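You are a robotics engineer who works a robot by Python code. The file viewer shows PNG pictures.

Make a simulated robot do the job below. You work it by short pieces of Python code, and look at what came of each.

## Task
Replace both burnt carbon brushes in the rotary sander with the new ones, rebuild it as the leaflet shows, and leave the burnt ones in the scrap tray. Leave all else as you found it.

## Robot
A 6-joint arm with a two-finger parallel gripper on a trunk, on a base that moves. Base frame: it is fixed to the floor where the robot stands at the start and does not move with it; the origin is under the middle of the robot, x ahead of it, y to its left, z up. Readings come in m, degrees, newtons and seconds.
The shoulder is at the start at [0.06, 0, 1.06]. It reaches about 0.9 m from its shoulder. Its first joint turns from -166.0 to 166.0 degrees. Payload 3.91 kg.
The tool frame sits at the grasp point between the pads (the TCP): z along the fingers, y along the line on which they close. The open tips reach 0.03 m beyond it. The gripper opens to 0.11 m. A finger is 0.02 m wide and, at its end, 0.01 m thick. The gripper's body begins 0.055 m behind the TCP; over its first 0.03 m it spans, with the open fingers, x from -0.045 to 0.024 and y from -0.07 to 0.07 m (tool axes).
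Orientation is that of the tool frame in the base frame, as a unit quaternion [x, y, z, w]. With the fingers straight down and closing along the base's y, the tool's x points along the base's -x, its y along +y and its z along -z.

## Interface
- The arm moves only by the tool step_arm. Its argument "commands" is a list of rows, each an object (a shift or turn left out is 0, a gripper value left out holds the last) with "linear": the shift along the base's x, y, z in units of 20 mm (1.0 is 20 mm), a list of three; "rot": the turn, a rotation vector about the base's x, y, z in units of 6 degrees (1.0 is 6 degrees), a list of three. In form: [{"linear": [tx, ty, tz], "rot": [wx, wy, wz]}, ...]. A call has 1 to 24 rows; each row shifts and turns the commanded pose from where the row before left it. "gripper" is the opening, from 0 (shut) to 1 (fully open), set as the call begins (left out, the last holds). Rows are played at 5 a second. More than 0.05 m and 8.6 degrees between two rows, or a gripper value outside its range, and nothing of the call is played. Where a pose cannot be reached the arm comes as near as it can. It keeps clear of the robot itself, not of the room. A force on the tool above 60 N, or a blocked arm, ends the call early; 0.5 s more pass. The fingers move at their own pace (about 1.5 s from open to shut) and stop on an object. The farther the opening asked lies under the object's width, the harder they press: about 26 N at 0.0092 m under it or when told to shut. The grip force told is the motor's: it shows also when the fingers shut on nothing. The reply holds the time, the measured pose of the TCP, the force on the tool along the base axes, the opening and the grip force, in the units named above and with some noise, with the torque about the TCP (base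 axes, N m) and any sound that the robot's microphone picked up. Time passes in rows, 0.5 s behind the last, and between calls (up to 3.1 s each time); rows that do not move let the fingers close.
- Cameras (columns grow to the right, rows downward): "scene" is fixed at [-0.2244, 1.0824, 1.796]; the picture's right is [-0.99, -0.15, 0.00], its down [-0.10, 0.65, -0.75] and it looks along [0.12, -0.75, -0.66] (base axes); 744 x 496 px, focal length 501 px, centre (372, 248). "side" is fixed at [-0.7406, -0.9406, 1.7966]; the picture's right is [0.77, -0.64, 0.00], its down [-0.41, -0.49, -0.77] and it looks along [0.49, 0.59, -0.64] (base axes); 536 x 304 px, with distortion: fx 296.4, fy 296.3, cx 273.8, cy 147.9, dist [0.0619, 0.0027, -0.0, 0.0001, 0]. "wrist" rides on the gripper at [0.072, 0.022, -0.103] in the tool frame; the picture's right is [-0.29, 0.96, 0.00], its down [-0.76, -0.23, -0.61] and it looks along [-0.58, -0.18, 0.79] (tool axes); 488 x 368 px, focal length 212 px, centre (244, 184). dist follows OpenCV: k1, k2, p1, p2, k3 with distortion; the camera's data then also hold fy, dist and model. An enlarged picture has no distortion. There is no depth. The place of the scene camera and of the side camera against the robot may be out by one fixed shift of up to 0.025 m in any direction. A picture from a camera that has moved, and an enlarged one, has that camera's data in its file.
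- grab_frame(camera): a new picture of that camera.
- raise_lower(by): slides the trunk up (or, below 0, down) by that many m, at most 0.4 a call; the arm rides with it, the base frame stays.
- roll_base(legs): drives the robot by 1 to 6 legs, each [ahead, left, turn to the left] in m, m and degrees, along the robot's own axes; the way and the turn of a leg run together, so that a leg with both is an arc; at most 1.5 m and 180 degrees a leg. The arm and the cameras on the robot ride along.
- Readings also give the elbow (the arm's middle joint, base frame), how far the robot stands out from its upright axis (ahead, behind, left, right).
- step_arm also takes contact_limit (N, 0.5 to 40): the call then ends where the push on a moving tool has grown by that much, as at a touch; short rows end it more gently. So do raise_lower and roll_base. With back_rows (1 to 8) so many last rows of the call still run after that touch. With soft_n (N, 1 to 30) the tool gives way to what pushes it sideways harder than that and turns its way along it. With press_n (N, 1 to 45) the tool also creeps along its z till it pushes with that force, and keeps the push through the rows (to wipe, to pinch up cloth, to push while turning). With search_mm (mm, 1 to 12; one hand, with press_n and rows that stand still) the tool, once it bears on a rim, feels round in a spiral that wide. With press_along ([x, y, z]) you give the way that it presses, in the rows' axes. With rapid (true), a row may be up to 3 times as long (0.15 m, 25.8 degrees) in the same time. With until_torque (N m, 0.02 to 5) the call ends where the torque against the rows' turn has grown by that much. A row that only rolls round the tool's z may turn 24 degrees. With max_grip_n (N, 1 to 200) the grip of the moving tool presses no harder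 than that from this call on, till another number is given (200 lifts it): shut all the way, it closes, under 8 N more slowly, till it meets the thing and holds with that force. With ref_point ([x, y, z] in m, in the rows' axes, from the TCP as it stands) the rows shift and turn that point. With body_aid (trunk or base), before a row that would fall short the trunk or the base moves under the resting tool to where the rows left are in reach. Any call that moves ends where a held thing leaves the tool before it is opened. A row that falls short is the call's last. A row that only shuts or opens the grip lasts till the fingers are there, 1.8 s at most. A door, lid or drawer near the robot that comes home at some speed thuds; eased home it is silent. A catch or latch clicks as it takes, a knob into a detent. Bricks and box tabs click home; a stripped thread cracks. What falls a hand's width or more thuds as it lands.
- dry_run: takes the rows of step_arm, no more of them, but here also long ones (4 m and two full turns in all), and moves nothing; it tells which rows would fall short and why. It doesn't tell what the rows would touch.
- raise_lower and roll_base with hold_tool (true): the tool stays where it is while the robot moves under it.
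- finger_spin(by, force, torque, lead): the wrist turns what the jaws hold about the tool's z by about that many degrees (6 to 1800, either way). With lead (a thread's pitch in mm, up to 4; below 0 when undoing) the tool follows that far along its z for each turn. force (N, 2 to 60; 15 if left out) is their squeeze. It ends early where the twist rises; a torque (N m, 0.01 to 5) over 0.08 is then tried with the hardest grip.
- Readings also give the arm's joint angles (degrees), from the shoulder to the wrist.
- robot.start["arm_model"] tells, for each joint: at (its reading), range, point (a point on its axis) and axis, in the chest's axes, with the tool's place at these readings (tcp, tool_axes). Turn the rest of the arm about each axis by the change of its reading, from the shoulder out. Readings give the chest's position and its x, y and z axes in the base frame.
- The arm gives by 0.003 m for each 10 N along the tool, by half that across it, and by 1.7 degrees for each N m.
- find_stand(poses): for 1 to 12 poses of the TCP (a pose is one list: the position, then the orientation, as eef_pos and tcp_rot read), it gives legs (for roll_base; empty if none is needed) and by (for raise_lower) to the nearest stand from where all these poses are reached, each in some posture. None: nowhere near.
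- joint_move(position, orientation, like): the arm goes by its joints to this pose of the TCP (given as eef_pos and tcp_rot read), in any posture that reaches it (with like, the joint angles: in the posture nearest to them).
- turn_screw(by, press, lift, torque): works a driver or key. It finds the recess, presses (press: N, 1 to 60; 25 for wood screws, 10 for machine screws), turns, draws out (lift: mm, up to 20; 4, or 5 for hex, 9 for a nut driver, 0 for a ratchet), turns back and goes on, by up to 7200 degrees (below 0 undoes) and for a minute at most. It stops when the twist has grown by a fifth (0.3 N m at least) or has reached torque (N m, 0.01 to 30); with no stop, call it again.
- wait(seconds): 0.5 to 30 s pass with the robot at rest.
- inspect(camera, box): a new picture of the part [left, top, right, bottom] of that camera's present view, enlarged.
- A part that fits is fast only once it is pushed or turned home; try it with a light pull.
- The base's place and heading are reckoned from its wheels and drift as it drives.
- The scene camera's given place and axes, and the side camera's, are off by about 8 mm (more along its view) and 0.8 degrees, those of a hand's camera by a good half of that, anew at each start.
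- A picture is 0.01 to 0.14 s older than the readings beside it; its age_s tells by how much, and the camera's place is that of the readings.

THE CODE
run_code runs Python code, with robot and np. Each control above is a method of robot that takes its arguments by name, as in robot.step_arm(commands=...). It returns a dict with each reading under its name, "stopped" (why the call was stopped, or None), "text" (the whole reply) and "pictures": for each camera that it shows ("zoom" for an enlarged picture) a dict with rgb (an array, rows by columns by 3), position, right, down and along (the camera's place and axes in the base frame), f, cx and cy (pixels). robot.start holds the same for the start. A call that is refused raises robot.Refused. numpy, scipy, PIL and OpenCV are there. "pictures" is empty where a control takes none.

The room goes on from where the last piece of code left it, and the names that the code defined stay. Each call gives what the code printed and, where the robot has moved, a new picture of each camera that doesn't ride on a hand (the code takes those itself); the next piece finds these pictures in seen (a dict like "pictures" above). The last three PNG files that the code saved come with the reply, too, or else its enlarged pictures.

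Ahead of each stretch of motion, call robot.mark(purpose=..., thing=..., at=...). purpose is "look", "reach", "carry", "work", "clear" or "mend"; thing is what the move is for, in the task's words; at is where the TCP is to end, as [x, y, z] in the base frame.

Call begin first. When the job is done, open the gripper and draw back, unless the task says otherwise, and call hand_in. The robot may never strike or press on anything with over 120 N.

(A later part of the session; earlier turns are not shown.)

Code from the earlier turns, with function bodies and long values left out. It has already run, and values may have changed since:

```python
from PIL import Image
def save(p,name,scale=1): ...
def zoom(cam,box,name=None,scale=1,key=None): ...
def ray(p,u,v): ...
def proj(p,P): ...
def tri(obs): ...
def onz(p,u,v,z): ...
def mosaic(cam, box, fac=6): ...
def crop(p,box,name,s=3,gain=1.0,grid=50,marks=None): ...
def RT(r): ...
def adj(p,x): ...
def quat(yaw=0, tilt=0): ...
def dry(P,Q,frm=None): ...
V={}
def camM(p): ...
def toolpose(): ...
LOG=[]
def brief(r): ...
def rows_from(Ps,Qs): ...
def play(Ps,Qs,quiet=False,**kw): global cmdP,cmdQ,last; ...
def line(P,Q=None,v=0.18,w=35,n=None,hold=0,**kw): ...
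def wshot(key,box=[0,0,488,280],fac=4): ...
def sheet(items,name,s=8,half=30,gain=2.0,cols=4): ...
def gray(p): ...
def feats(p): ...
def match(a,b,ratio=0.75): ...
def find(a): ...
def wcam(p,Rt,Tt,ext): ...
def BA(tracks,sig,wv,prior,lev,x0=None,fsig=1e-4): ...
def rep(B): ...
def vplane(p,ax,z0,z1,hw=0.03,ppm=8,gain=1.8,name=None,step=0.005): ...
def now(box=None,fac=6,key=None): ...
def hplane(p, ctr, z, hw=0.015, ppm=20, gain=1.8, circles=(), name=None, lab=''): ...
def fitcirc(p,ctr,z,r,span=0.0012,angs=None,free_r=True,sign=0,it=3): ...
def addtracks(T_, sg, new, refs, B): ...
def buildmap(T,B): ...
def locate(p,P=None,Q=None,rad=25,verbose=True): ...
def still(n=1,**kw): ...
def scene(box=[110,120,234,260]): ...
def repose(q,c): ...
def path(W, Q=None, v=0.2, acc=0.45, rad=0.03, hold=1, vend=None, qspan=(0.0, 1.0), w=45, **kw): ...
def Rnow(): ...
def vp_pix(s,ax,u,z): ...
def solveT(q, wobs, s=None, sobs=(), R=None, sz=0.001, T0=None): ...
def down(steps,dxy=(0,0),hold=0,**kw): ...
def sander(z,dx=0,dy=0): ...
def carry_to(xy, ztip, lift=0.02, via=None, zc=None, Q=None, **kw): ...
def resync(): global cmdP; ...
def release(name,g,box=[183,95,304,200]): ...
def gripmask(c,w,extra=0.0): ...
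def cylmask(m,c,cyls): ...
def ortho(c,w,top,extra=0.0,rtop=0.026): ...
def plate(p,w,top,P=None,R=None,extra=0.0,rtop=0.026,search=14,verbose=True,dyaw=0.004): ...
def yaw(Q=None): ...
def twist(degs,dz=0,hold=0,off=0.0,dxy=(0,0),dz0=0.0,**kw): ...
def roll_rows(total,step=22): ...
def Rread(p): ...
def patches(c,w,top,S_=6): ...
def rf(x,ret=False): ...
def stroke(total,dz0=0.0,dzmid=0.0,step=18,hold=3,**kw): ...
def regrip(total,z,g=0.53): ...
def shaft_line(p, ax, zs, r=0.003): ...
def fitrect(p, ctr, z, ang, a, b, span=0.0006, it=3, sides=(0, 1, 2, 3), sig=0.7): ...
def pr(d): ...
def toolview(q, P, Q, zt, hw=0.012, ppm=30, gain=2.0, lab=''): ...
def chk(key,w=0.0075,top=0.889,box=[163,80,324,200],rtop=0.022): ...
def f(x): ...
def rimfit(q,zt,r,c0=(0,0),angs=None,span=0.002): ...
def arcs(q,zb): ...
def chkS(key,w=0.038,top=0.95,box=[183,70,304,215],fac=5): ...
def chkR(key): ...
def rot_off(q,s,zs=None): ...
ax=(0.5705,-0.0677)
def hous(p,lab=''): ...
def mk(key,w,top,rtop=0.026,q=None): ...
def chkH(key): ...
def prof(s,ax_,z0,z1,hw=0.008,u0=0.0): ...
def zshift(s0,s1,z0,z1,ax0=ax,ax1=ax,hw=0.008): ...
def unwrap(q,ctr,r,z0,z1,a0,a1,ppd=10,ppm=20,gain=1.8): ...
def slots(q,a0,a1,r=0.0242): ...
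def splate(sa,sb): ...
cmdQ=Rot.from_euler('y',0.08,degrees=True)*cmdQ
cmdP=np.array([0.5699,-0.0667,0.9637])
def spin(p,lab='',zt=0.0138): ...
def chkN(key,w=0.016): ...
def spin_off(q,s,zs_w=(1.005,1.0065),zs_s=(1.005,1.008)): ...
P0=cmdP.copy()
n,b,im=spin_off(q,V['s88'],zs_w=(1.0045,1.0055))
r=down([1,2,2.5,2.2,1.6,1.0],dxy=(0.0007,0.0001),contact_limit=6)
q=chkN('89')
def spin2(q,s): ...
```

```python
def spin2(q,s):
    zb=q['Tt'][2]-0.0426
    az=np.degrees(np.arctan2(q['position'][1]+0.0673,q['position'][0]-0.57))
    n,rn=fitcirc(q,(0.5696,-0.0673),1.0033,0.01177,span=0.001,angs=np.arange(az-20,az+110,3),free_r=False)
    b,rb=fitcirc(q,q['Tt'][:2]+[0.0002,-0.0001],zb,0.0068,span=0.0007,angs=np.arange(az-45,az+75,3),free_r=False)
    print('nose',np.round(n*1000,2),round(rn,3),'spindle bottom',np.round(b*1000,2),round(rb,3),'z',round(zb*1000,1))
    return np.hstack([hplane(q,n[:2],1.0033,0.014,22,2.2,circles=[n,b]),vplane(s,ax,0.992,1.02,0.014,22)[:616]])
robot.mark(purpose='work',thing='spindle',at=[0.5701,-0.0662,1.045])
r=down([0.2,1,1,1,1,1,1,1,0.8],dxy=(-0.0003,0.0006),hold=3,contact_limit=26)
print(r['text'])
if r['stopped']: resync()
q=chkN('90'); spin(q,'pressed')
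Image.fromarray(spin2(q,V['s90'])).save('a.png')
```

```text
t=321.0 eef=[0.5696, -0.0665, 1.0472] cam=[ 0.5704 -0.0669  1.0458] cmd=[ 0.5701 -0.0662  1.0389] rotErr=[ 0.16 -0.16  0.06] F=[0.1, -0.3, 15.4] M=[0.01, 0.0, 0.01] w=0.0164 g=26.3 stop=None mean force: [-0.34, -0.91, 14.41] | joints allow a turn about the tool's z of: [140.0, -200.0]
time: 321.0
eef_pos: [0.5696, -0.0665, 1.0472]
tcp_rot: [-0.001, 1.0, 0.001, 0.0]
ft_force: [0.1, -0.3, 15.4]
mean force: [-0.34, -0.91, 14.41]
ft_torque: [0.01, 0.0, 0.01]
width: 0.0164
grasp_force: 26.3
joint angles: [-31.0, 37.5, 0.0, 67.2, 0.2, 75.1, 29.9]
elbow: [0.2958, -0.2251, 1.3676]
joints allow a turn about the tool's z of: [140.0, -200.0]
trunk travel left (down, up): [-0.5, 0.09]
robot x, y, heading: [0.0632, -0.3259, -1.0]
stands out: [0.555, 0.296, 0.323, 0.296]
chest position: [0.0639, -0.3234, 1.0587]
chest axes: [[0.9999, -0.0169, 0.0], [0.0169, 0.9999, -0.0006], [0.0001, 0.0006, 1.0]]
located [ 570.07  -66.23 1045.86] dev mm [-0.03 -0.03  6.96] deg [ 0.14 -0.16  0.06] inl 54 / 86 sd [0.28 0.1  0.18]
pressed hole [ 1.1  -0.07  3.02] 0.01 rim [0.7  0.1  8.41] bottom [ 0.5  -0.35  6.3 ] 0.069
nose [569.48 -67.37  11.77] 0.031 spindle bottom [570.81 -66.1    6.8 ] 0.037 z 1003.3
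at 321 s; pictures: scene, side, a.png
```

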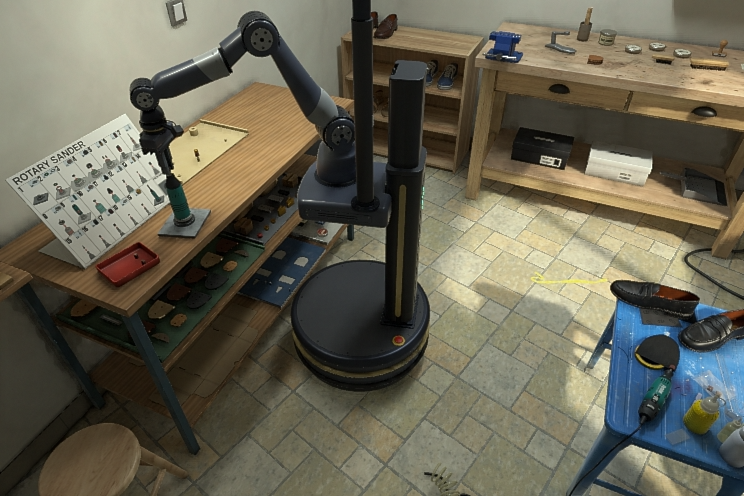

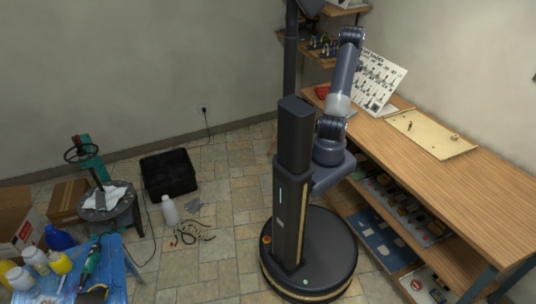

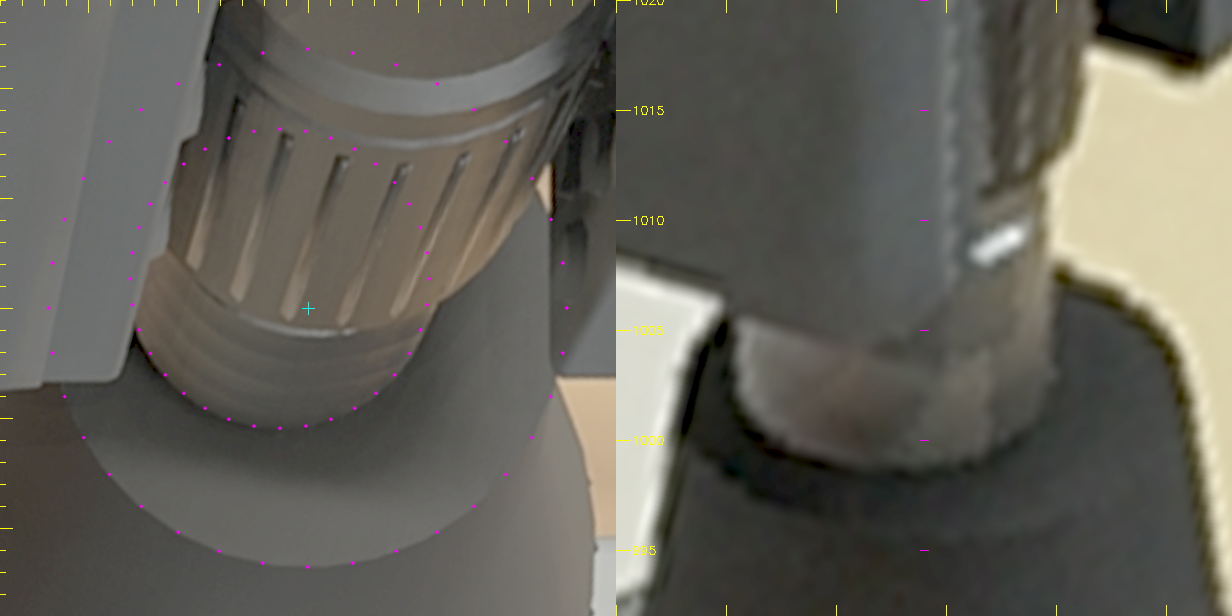

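```python
P0=cmdP.copy()
r=play([P0+[-0.0005,-0.0005,0.0008],P0+[-0.0011,-0.0011,0.0015],P0+[-0.0014,-0.0014,0.002]]+[P0+[-0.0014,-0.0014,0.002]]*3,[cmdQ]*6)
print(r['text'])
q=chkN('91'); spin(q,'pressed')
Image.fromarray(spin2(q,V['s91'])).save('a.png')
```

```text
t=322.3 eef=[0.5691, -0.069, 1.0474] cam=[ 0.5691 -0.0683  1.0471] cmd=[ 0.5687 -0.0676  1.0409] rotErr=[ 0.14 -0.14  0.14] F=[0.1, -0.4, 10.5] M=[0.0, -0.03, 0.01] w=0.0164 g=25.8 stop=None mean force: [0.07, -0.09, 10.24] | joints allow a turn about the tool's z of: [140.0, -200.0]
time: 322.3
eef_pos: [0.5691, -0.069, 1.0474]
tcp_rot: [-0.001, 1.0, 0.001, -0.001]
ft_force: [0.1, -0.4, 10.5]
mean force: [0.07, -0.09, 10.24]
ft_torque: [0.0, -0.03, 0.01]
width: 0.0164
grasp_force: 25.8
joint angles: [-30.9, 37.1, 0.0, 67.8, 0.2, 75.0, 29.8]
elbow: [0.2926, -0.2282, 1.3682]
joints allow a turn about the tool's z of: [140.0, -200.0]
trunk travel left (down, up): [-0.5, 0.09]
robot x, y, heading: [0.0632, -0.3259, -1.0]
stands out: [0.553, 0.296, 0.321, 0.296]
chest position: [0.0642, -0.3233, 1.0587]
chest axes: [[0.9999, -0.017, -0.0003], [0.017, 0.9999, -0.0008], [0.0003, 0.0008, 1.0]]
located [ 568.58  -67.82 1045.91] dev mm [-0.12 -0.22  5.01] deg [ 0.14 -0.05  0.05] inl 68 / 97 sd [0.22 0.1  0.13]
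pressed hole [ 1.1  -0.07  3.03] 0.012 rim [0.69 0.09 8.43] bottom [ 0.52 -0.37  6.3 ] 0.05
nose [569.59 -67.27  11.77] 0.02 spindle bottom [569.24 -67.71   6.8 ] 0.033 z 1003.3
at 322 s; pictures: scene, side, a.png
```

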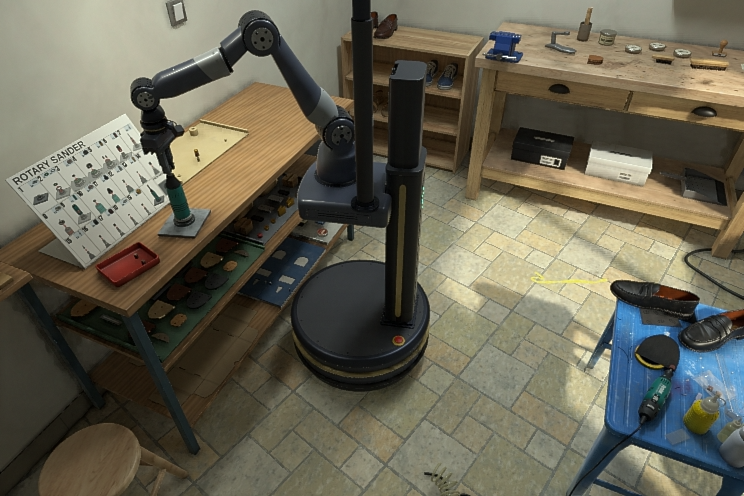

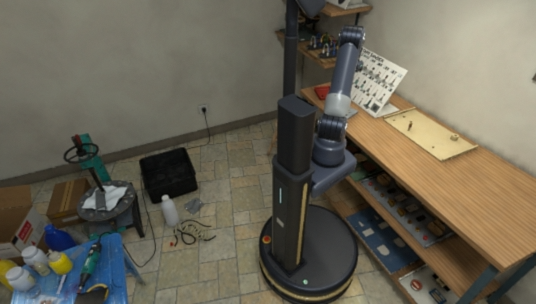

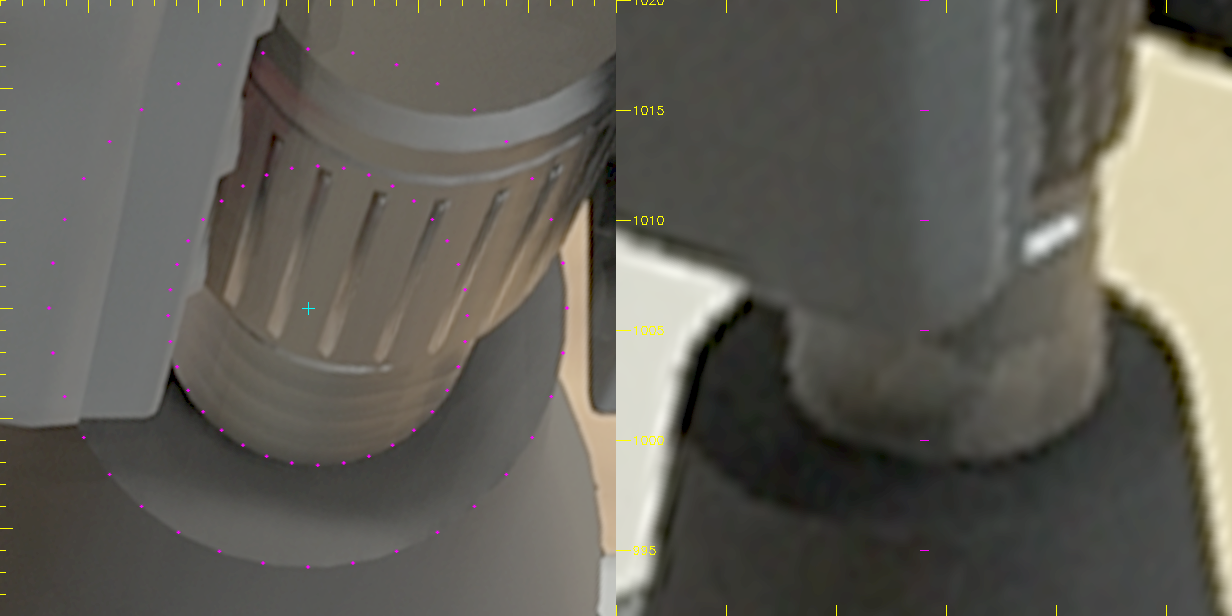

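```python
r=down([-2,-2,-1.7,-1.0],dxy=(0.0002,0.0003),hold=6)
print(r['text'])
q=chkN('92'); spin(q,'pulled')
Image.fromarray(spin2(q,V['s92'])).save('a.png')
```

```text
t=324.4 eef=[0.5687, -0.0667, 1.0505] cam=[ 0.5682 -0.0693  1.0507] cmd=[ 0.5689 -0.0673  1.0476] rotErr=[-0.12  0.17  0.09] F=[0.3, -0.6, -1.5] M=[-0.03, 0.0, 0.02] w=0.0164 g=25.9 stop=None mean force: [0.2, -0.38, -0.44] | joints allow a turn about the tool's z of: [140.0, -200.0]
time: 324.4
eef_pos: [0.5687, -0.0667, 1.0505]
tcp_rot: [-0.001, 1.0, 0.0, -0.002]
ft_force: [0.3, -0.6, -1.5]
mean force: [0.2, -0.38, -0.44]
ft_torque: [-0.03, 0.0, 0.02]
width: 0.0164
grasp_force: 25.9
joint angles: [-31.0, 36.9, 0.0, 67.5, 0.2, 75.7, 29.9]
elbow: [0.2939, -0.2298, 1.3699]
joints allow a turn about the tool's z of: [140.0, -200.0]
trunk travel left (down, up): [-0.5, 0.09]
robot x, y, heading: [0.0632, -0.3259, -1.0]
stands out: [0.553, 0.296, 0.322, 0.296]
chest position: [0.0649, -0.3235, 1.0593]
chest axes: [[0.9999, -0.017, -0.0008], [0.017, 0.9999, -0.001], [0.0008, 0.001, 1.0]]
located [ 568.03  -67.21 1049.21] dev mm [-0.87  0.09  1.61] deg [0.03 0.24 0.05] inl 64 / 97 sd [0.25 0.08 0.14]
pulled hole [ 1.26 -0.13  2.92] 0.05 rim [0.63 0.12 8.48] bottom [ 0.48 -0.33  6.3 ] 0.042
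nose [569.88 -67.45  11.77] 0.024 spindle bottom [568.45 -67.16   6.8 ] 0.035 z 1006.6
at 324 s; pictures: scene, side, a.png
```

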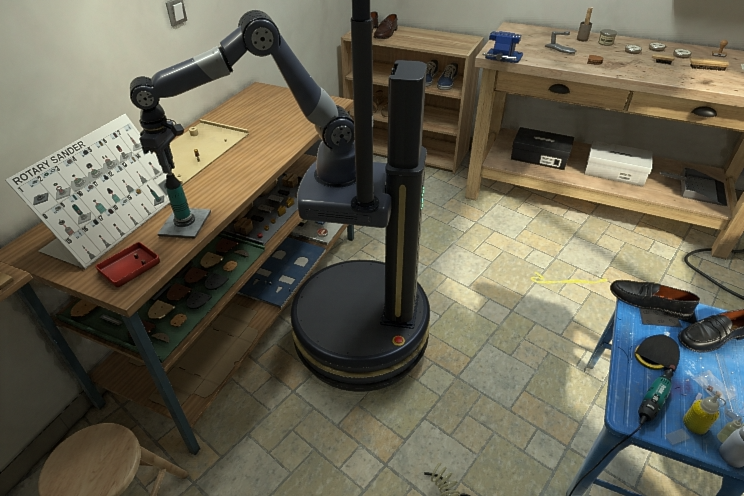

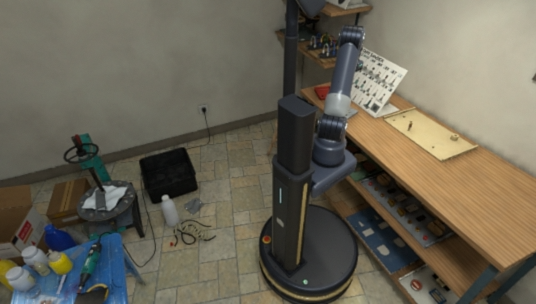

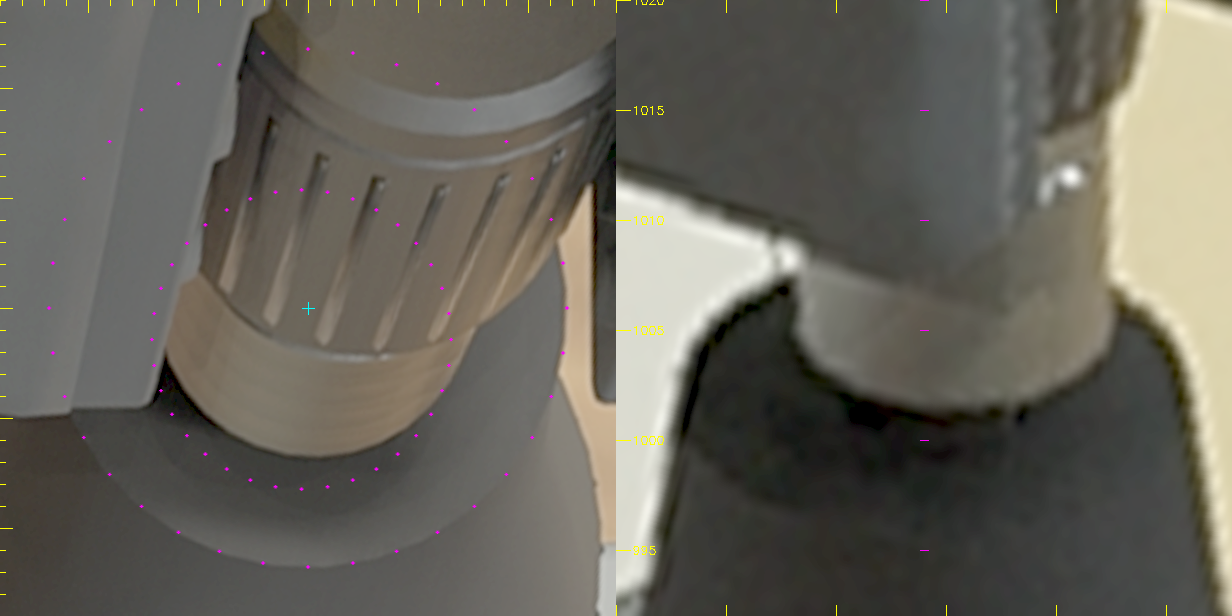

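```python
for i,L_ in enumerate(LOG):
    if L_['t']<92: print(i,round(float(L_['t']),1),'cmd',np.round(L_['cmd'],4),'z',round((L_['eef'][2]+L_['T'][2])/2,4),'yaw',round(yaw(L_['cq'])),'F',L_['F'])
s=mosaic('scene',[0,105,190,275]); V['leaf']=s
crop(s,[0,0,1140,1020],'a.png',1.3,1.2,grid=0)
```

```text
0 5.2 cmd [ 0.53 -0.17  1.19] z 1.1893 yaw 0 F [0.1, -0.3, 0.1]
1 6.8 cmd [ 0.5685 -0.0606  1.125 ] z 1.1257 yaw 0 F [0.8, 1.4, 0.0]
2 8.5 cmd [ 0.571  -0.0687  1.072 ] z 1.0723 yaw 0 F [-0.3, 0.9, -0.7]
3 9.4 cmd [ 0.5695 -0.0659  1.072 ] z 1.0727 yaw 0 F [0.4, 0.3, -0.2]
4 10.5 cmd [ 0.5695 -0.0659  1.072 ] z 1.073 yaw 0 F [0.0, -0.2, 0.5]
5 11.4 cmd [ 0.5695 -0.0659  1.077 ] z 1.0779 yaw 0 F [0.7, -0.3, -1.4]
6 13.8 cmd [ 0.5695 -0.0659  1.082 ] z 1.0829 yaw 0 F [0.0, 0.6, -0.1]
7 15.2 cmd [ 0.5695 -0.0659  1.086 ] z 1.0874 yaw 0 F [-0.2, -0.1, -0.8]
8 16.8 cmd [ 0.5695 -0.0659  1.114 ] z 1.114 yaw 0 F [-0.5, -0.3, -0.2]
9 21.1 cmd [ 0.682  -0.4291  0.909 ] z 0.9089 yaw 0 F [1.0, 0.2, -0.2]
10 22.0 cmd [ 0.6803 -0.4253  0.9048] z 0.9047 yaw 0 F [-1.2, 0.4, 0.2]
11 24.1 cmd [ 0.6808 -0.4252  0.8881] z 0.8892 yaw 0 F [0.6, -0.9, 1.1]
12 24.6 cmd [ 0.6808 -0.4252  0.8881] z 0.8885 yaw 0 F [0.2, -0.8, 0.3]
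13 29.5 cmd [ 0.57   -0.0663  1.0481] z 1.049 yaw 0 F [-0.2, -0.2, 0.1]
14 30.7 cmd [ 0.57   -0.0666  1.0481] z 1.0476 yaw 0 F [0.2, 0.4, -0.1]
15 32.5 cmd [ 0.57   -0.0666  1.0551] z 1.0539 yaw 0 F [0.7, -0.2, -5.2]
16 33.9 cmd [ 0.57   -0.0666  1.0571] z 1.0577 yaw 0 F [-0.6, 0.0, 0.3]
17 34.9 cmd [ 0.57   -0.0666  1.0691] z 1.0695 yaw 0 F [-0.4, 0.1, 0.1]
18 39.2 cmd [ 0.575 -0.416  0.865] z 0.8671 yaw 0 F [-0.7, 0.4, -0.4]
19 40.9 cmd [ 0.575  -0.416   0.8553] z 0.8621 yaw 0 F [-0.3, -0.6, -0.8]
20 41.5 cmd [ 0.575  -0.416   0.8617] z 0.8612 yaw 0 F [-0.5, -0.1, -0.5]
21 46.2 cmd [ 0.57   -0.0663  0.9991] z 0.9994 yaw 0 F [-0.5, -0.2, 0.3]
22 47.5 cmd [ 0.57   -0.0659  0.9656] z 0.9669 yaw 0 F [0.3, 0.8, -0.1]
23 48.9 cmd [ 0.57   -0.0659  0.9656] z 0.9648 yaw 0 F [2.0, -3.4, -0.4]
24 50.9 cmd [ 0.5701 -0.0666  0.9746] z 0.9649 yaw 0 F [-0.1, -0.4, 0.2]
25 53.5 cmd [ 0.5701 -0.0666  0.9776] z 0.9776 yaw 0 F [0.0, -0.1, -22.0]
26 56.0 cmd [ 0.5701 -0.0666  0.9656] z 0.966 yaw 0 F [-0.3, -0.1, -22.3]
27 58.0 cmd [ 0.5701 -0.0666  0.9582] z 0.966 yaw 0 F [-0.2, 1.0, -20.8]
28 59.5 cmd [ 0.5701 -0.0666  0.9581] z 0.966 yaw 0 F [2.7, 0.2, 1.1]
29 62.4 cmd [ 0.5701 -0.0666  0.9581] z 0.9661 yaw 6 F [3.0, 1.3, 2.1]
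30 64.9 cmd [ 0.5706 -0.0668  0.9581] z 0.9662 yaw 36 F [-2.1, 0.1, 2.9]
31 68.2 cmd [ 0.5719 -0.067   0.9608] z 0.9667 yaw 126 F [-2.2, -2.8, -2.2]
32 70.7 cmd [ 0.5718 -0.0666  0.9623] z 0.9668 yaw -174 F [-0.8, 0.8, -5.6]
33 76.2 cmd [ 0.5709 -0.0666  0.9662] z 0.9673 yaw -126 F [0.2, -0.1, -0.5]
34 77.1 cmd [ 0.5702 -0.0676  0.9662] z 0.967 yaw -126 F [2.3, 0.6, 2.4]
35 81.8 cmd [ 0.5702 -0.0676  0.9687] z 0.9687 yaw 180 F [-0.3, 0.2, -0.6]
36 83.1 cmd [ 0.5702 -0.0676  0.9707] z 0.9687 yaw 180 F [-0.4, -0.7, -6.1]
37 87.8 cmd [ 0.5702 -0.0676  0.9684] z 0.9686 yaw -126 F [0.3, 0.7, -0.8]
38 88.8 cmd [ 0.5702 -0.0676  0.9684] z 0.968 yaw -126 F [-2.8, 1.3, -0.6]
at 324 s; pictures: a.png
```

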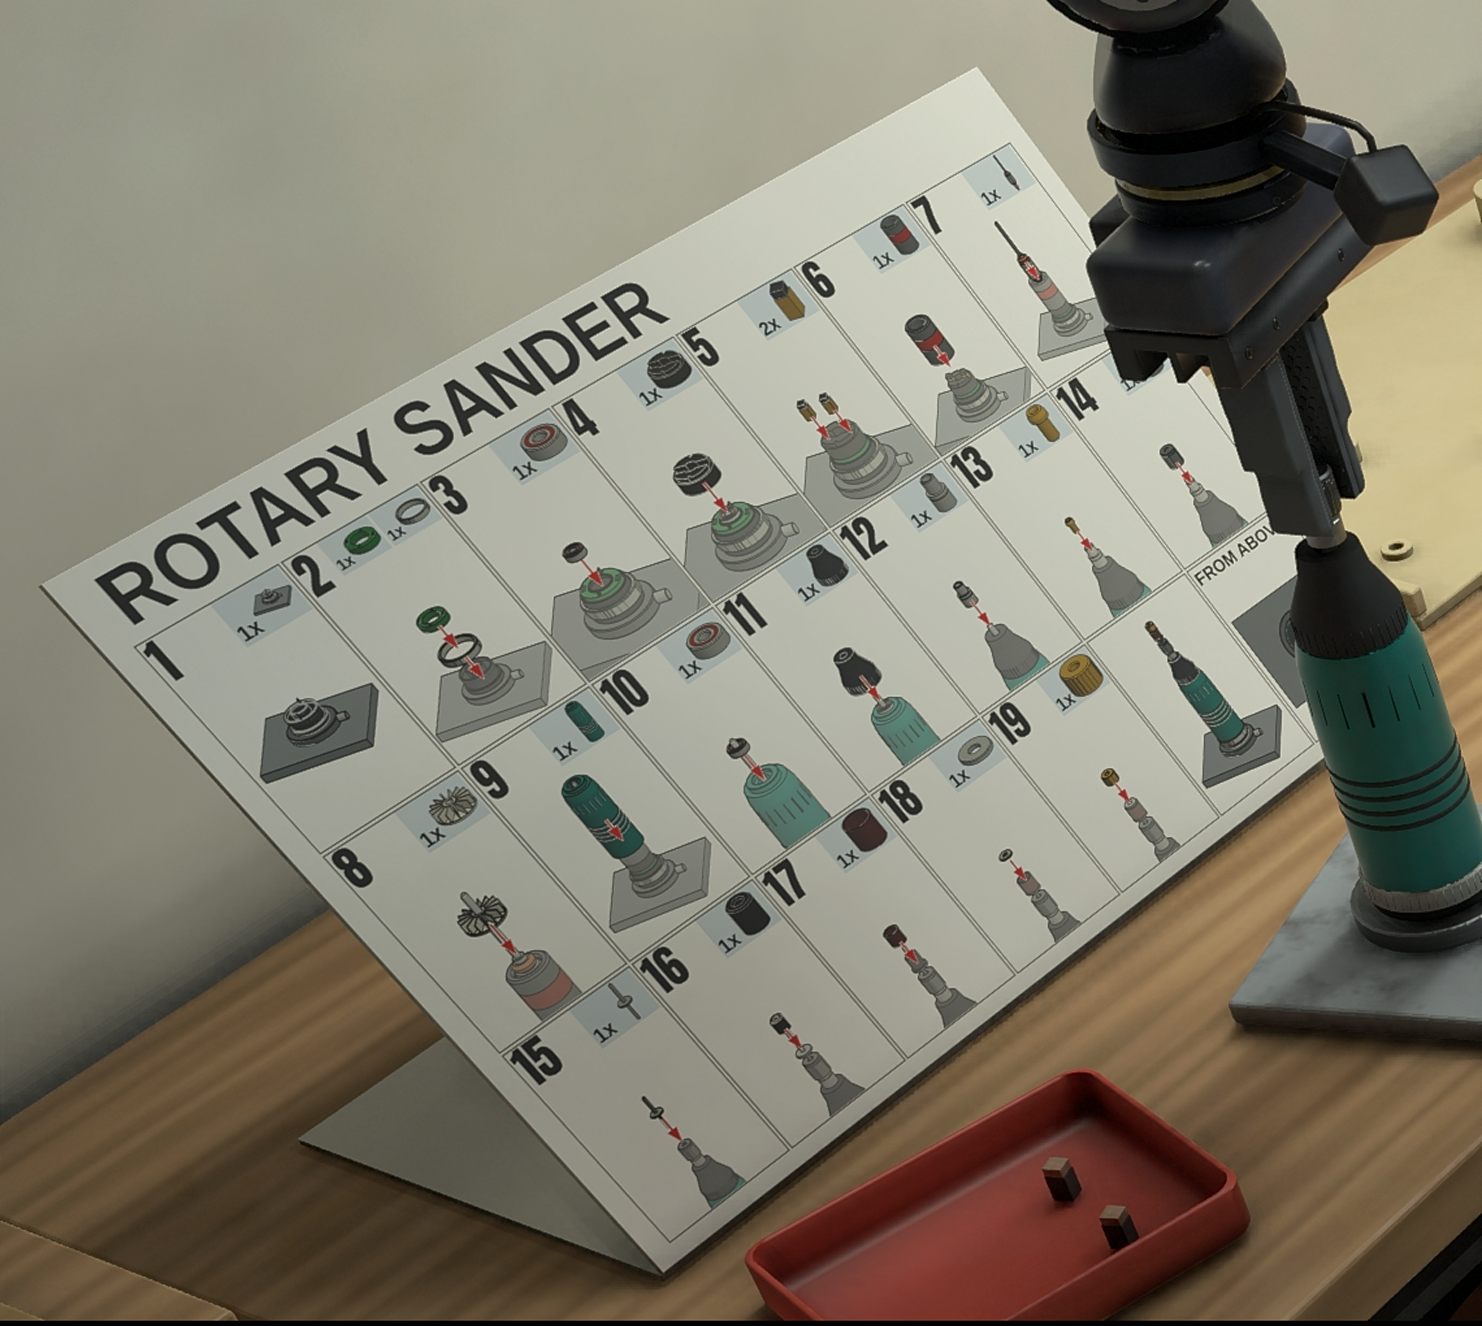

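```python
robot.mark(purpose='mend',thing='spindle',at=[0.5699,-0.0674,1.0572])
P0=cmdP.copy(); d=np.array([0.0010,-0.0001,0])
zs=[0.001,0.005,0.013,0.022,0.028,0.030,0.028,0.023,0.017,0.012,0.0098,0.0098]
r=play([P0+d+[0,0,z] for z in zs],[cmdQ]*len(zs))
q=chkN('93')
n,b,im=spin_off(q,V['s93'],zs_w=(1.0045,1.0055)); Image.fromarray(im).save('a.png')
Image.fromarray(spin2(q,V['s93'])).save('b.png')
```

```text
t=327.1 eef=[0.5697, -0.0678, 1.0585] cam=[ 0.5702 -0.0683  1.0581] cmd=[ 0.5699 -0.0674  1.0574] rotErr=[0.05 0.15 0.09] F=[0.2, 0.4, -0.3] M=[0.0, -0.04, 0.01] w=0.0164 g=26.3 stop=None joints allow a turn about the tool's z of: [140.0, -200.0]
located [ 569.13  -67.1  1057.14] dev mm [-0.77  0.3  -0.26] deg [0.01 0.1  0.05] inl 85 / 118 sd [0.23 0.08 0.13]
nose [569.28 -67.34  11.76] 0.018 spindle bottom [570.03 -67.17   6.8 ] 0.038 z 1013.6 top [570.34 -67.22   2.94]
shaft rel nose, wrist [[-2.65, -2.92], [5.7, 6.15]] [-0.34 -0.94  0.  ] scene: shaft [[0.65, 0.65], [6.0, 6.4]] nose [[0.43, 0.49], [23.64, 23.52]] spindle [[0.0, 0.04], [13.88, 13.97]]
nose [569.29 -67.33  11.77] 0.023 spindle bottom [569.63 -67.02   6.8 ] 0.038 z 1014.5
at 327 s; pictures: scene, side, a.png, b.png
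```

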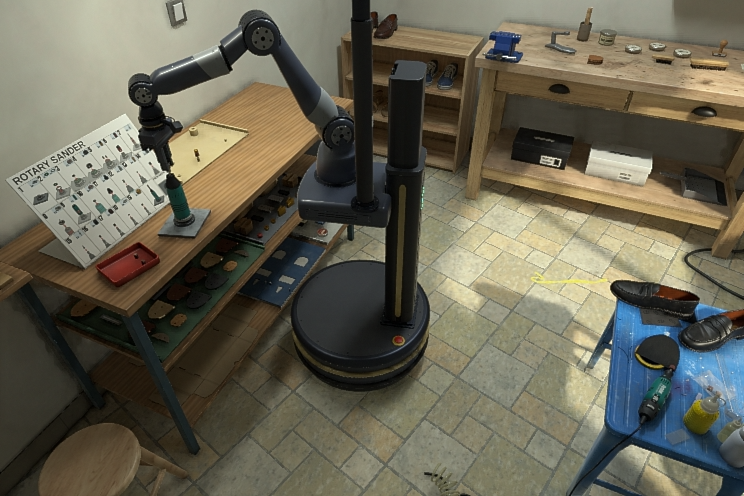

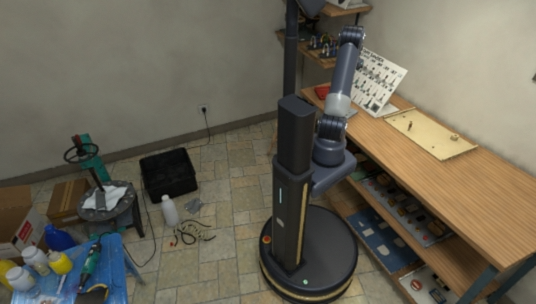

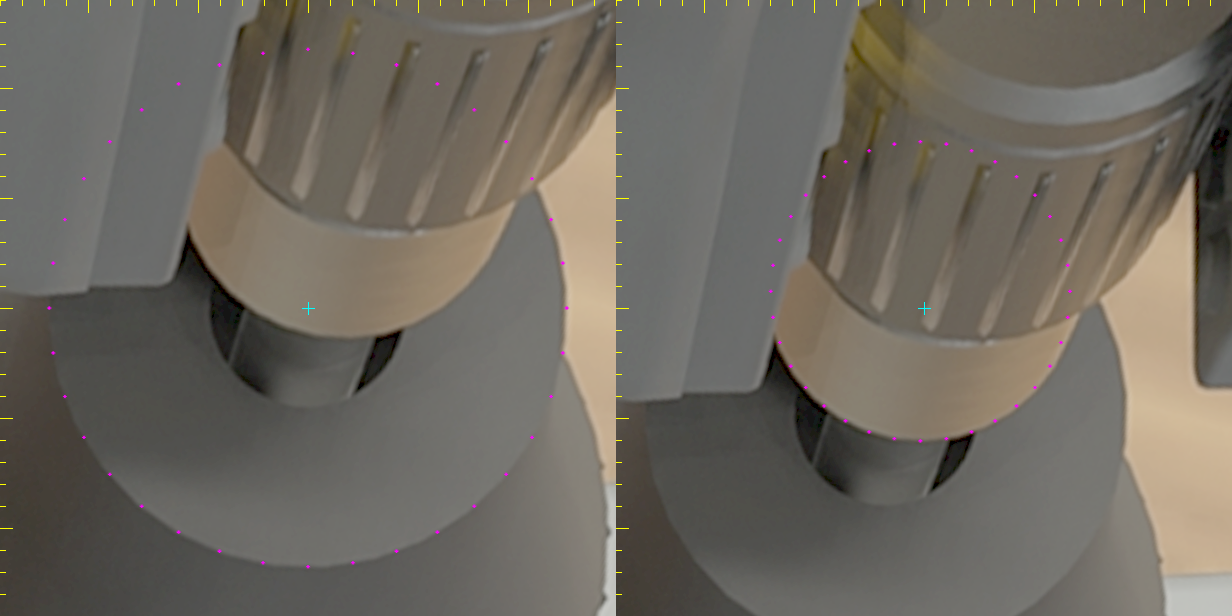

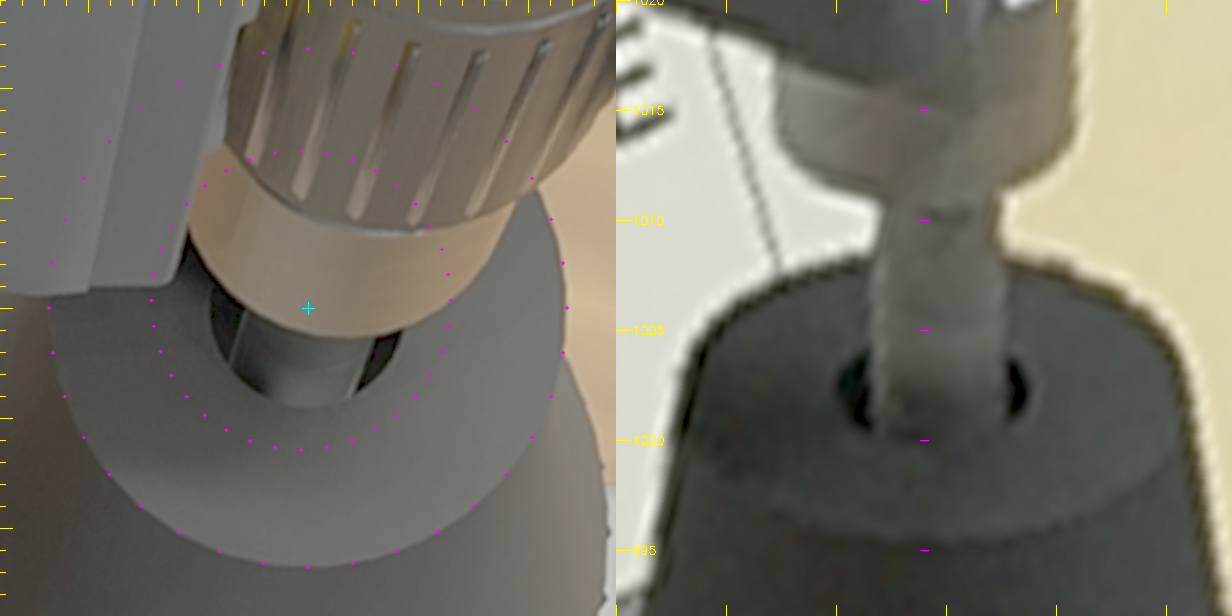

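```python
r=down([0.8,1.5,1.5,1.5,1.2,1.0,0.8,0.7,0.6,0.6,0.5,0.5,0.5,0.5,0.5],dxy=(-0.0004,-0.0003),contact_limit=2.0)
print(r['text'])
if r['stopped']: resync()
q=chkN('94'); spin(q,'touch')
Image.fromarray(spin2(q,V['s94'])).save('b.png')
```

```text
t=330.3 eef=[0.57, -0.0679, 1.0493] cam=[ 0.57   -0.0689  1.0488] cmd=[ 0.5695 -0.0677  1.0447] rotErr=[0.   0.2  0.05] F=[0.4, -0.8, 0.6] M=[0.01, 0.01, 0.02] w=0.0164 g=25.6 stop=stopped in row 13: the force on the tool changed by as much as was asked; the commanded pose now lies on the row's line, as far along as the tool got joints allow a turn about the tool's z of: [140.0, -200.0] | stopped in row 13: the force on the tool changed by as much as was asked; the commanded pose now lies on the row's line, as far along as the tool got
time: 330.3
eef_pos: [0.57, -0.0679, 1.0493]
tcp_rot: [-0.001, 1.0, 0.0, -0.003]
ft_force: [0.4, -0.8, 0.6]
ft_torque: [0.01, 0.01, 0.02]
width: 0.0164
grasp_force: 25.6
joint angles: [-30.8, 37.1, 0.0, 67.4, 0.2, 75.6, 29.8]
elbow: [0.2948, -0.2277, 1.3677]
joints allow a turn about the tool's z of: [140.0, -200.0]
trunk travel left (down, up): [-0.5, 0.09]
robot x, y, heading: [0.0632, -0.3259, -1.0]
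stands out: [0.555, 0.296, 0.321, 0.296]
chest position: [0.0648, -0.3235, 1.0593]
chest axes: [[0.9999, -0.017, -0.0007], [0.017, 0.9999, -0.001], [0.0007, 0.001, 1.0]]
stopped in row 13: the force on the tool changed by as much as was asked; the commanded pose now lies on the row's line, as far along as the tool got
resync z [ 0.5695 -0.0677  1.0487]
located [ 569.16  -68.11 1047.79] dev mm [-0.34 -0.41 -0.88] deg [0.02 0.21 0.05] inl 71 / 93 sd [0.21 0.08 0.12]
touch hole [ 1.1  -0.07  3.03] 0.014 rim [0.65 0.08 8.47] bottom [ 0.49 -0.36  6.3 ] 0.052
nose [569.66 -67.36  11.77] 0.016 spindle bottom [569.61 -68.05   6.8 ] 0.028 z 1005.2
at 330 s; pictures: scene, side, b.png
```

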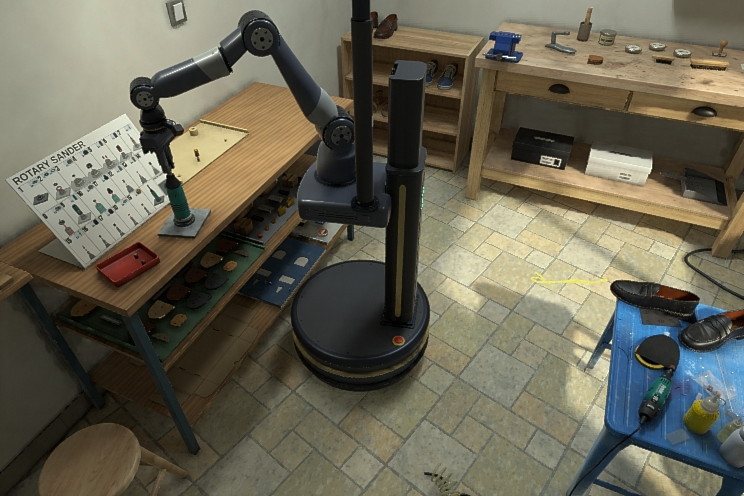

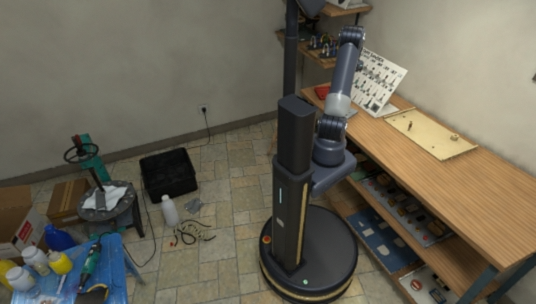

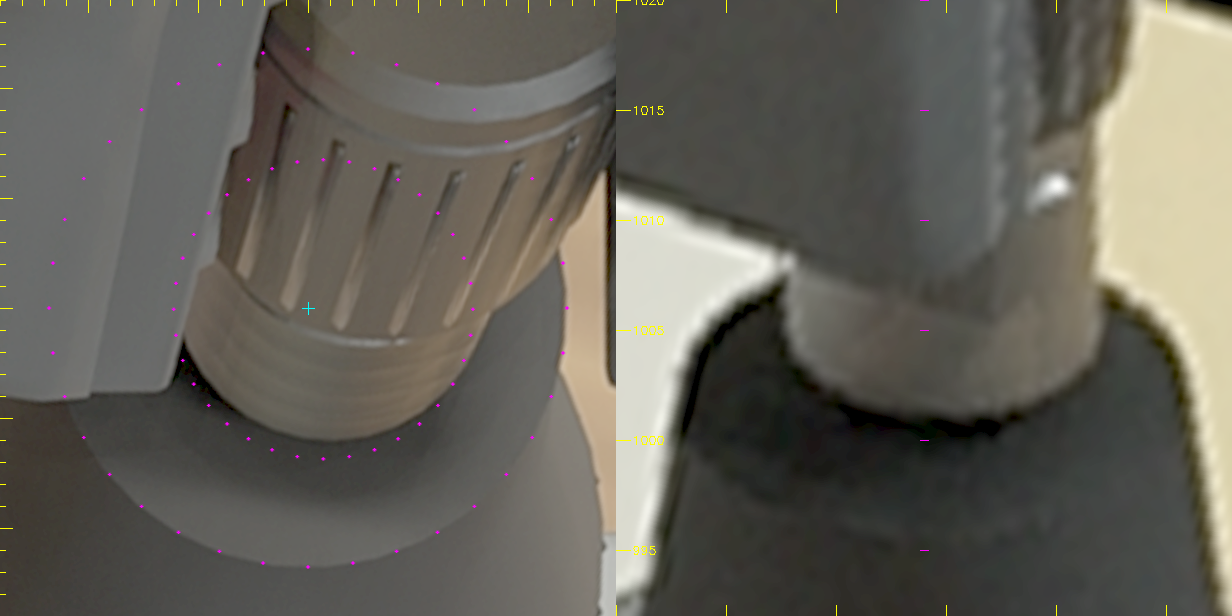

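```python
def depth(key):
    p=wshot('v'+key,[0,0,488,280],4); c=locate(p,verbose=False); s=scene([155,160,190,190]); V['s'+key]=s
    return c['Tt']*1000,zshift(V['s94'],s,1.0085,1.0135,ax0=ax,ax1=ax,hw=0.002)
def mf(r): return [l for l in r['text'].split('\n') if 'mean force' in l or 'sound' in l or 'heard' in l or 'click' in l]
robot.mark(purpose='work',thing='spindle',at=[0.5695,-0.0672,1.045])
PROF=[]
for i,(dz,dxy) in enumerate([(0.8,(0,0.0004)),(1.0,(0,0))]):
    r=down([dz],dxy=dxy,hold=4,quiet=True); T,zs_=depth('95_%d'%i); PROF.append((cmdP[2],T,r['ft_force'])); print(round(cmdP[2]*1000,1),np.round(T,2),mf(r),r['ft_torque'])
```

```text
1047.9 [ 568.42  -67.21 1047.37] ['mean force: [-0.12, -0.11, 1.72]'] [0.01, 0.0, -0.01]
1046.9 [ 568.7   -67.29 1047.59] ['mean force: [0.2, -0.39, 1.87]'] [-0.01, 0.02, 0.03]
at 332 s; pictures: scene, side, 2951_zoom.png, 2952_zoom.png, 2954_zoom.png
```

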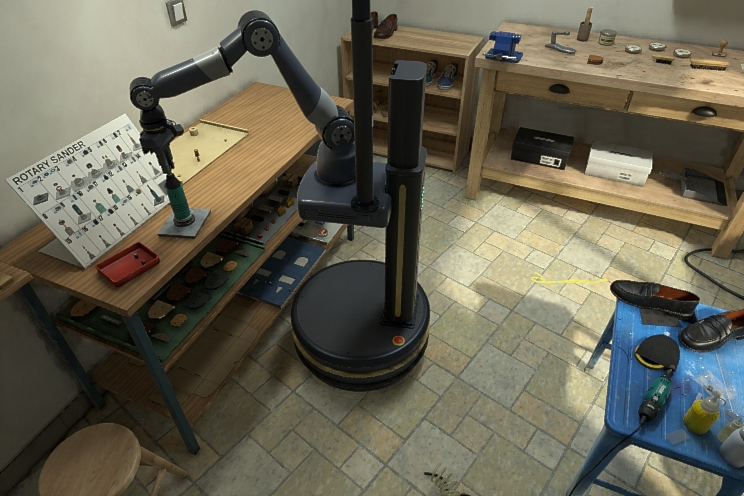

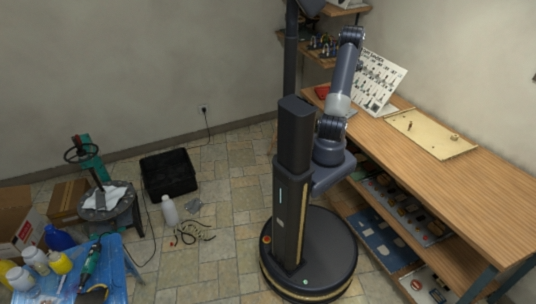

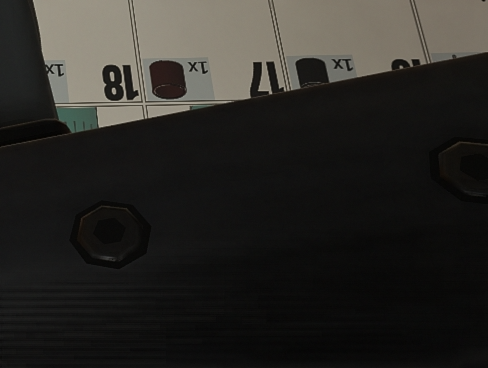

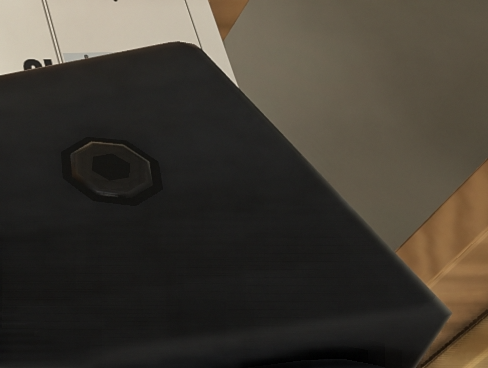

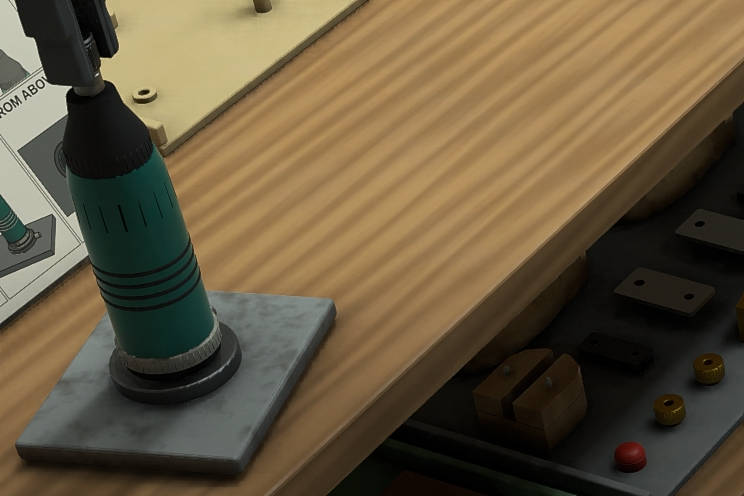

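```python
for i in range(4):
    r=down([0.9],hold=3,quiet=True); T,zs_=depth('96_%d'%i); PROF.append((cmdP[2],T,r['ft_force'])); print(round(cmdP[2]*1000,1),np.round(T,2),mf(r),r['ft_torque'])
    if T[2]<1046.7: break
q=chkN('96'); spin(q,'in')
Image.fromarray(spin2(q,V['s96'])).save('b.png')
```

```text
1046.0 [ 568.15  -67.4  1045.93] ['mean force: [-0.05, 0.11, 2.49]'] [0.0, -0.01, -0.02]
located [ 568.24  -67.36 1046.05] dev mm [-1.26 -0.06  0.07] deg [0.01 0.09 0.04] inl 63 / 93 sd [0.28 0.1  0.19]
in hole [ 1.1  -0.07  3.02] 0.012 rim [0.6  0.12 8.51] bottom [ 0.49 -0.32  6.3 ] 0.051
nose [569.24 -67.26  11.77] 0.02 spindle bottom [568.78 -67.31   6.8 ] 0.02 z 1003.4
at 333 s; pictures: scene, side, b.png
```

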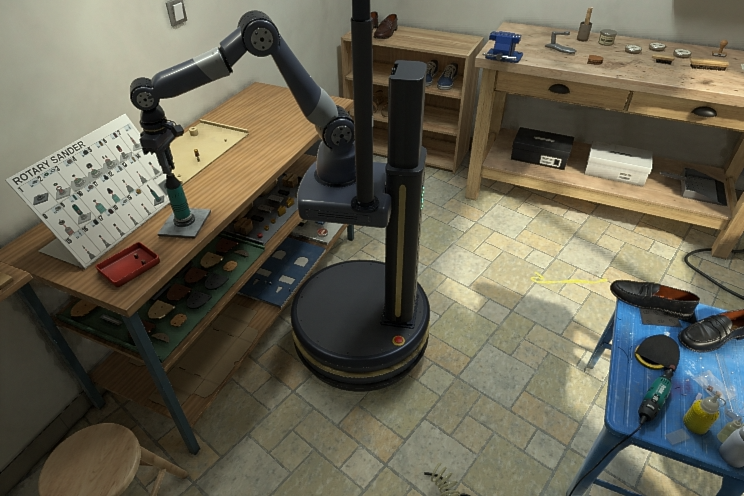

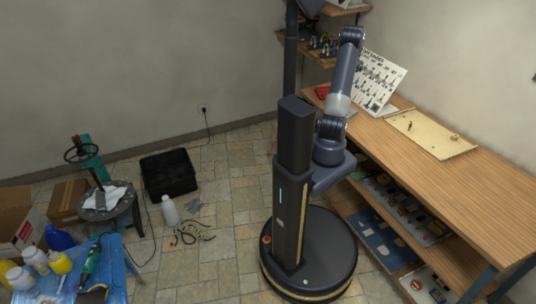

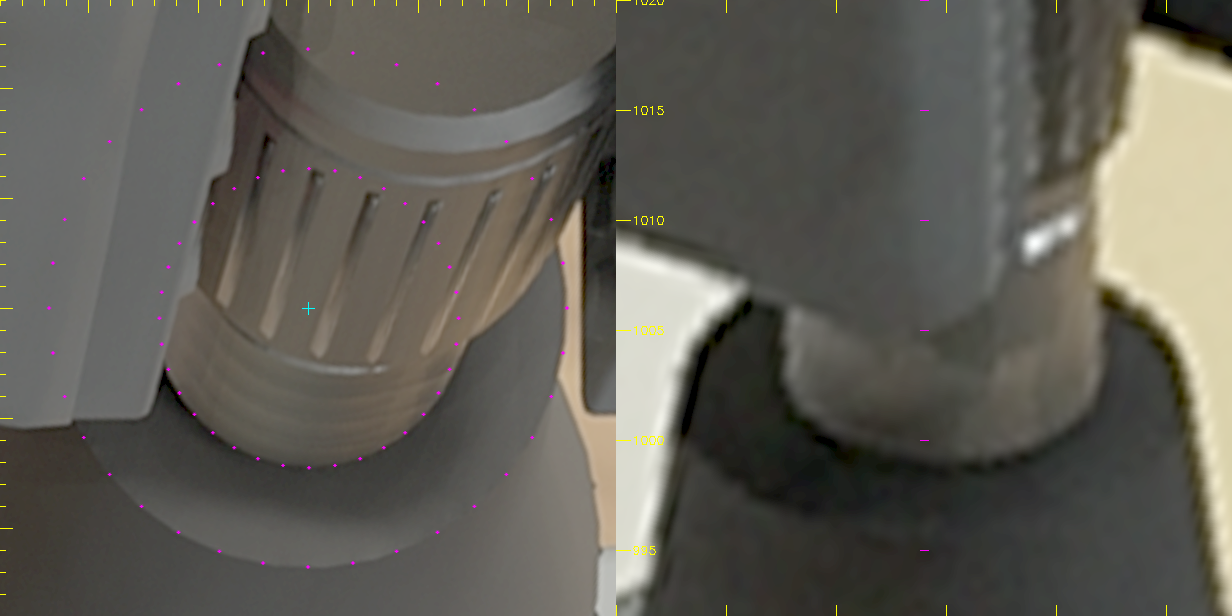

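```python
r=down([-0.6,-0.6,-0.6,-0.6,-0.5],dxy=(0.0003,0),hold=8,quiet=True); T,_=depth('97'); print(round(cmdP[2]*1000,1),np.round(T,2),mf(r),r['ft_torque'])
print(r['text'])
```

```text
1048.9 [ 568.66  -67.   1047.84] ['mean force: [-0.02, 0.04, -0.53]'] [0.03, -0.03, -0.01]
time: 336.0
eef_pos: [0.5698, -0.0668, 1.0507]
tcp_rot: [-0.001, 1.0, 0.0, -0.003]
ft_force: [1.2, 0.3, -0.9]
mean force: [-0.02, 0.04, -0.53]
ft_torque: [0.03, -0.03, -0.01]
width: 0.0164
grasp_force: 26.5
joint angles: [-31.0, 37.1, 0.0, 67.3, 0.2, 75.7, 29.9]
elbow: [0.2948, -0.2277, 1.3677]
joints allow a turn about the tool's z of: [140.0, -200.0]
trunk travel left (down, up): [-0.5, 0.09]
robot x, y, heading: [0.0632, -0.3259, -1.0]
stands out: [0.555, 0.296, 0.322, 0.296]
chest position: [0.0649, -0.3235, 1.0593]
chest axes: [[0.9999, -0.017, -0.0008], [0.017, 0.9999, -0.0011], [0.0008, 0.001, 1.0]]
at 336 s; pictures: scene, side, 3031_zoom.png, 3032_zoom.png, 3034_zoom.png
```

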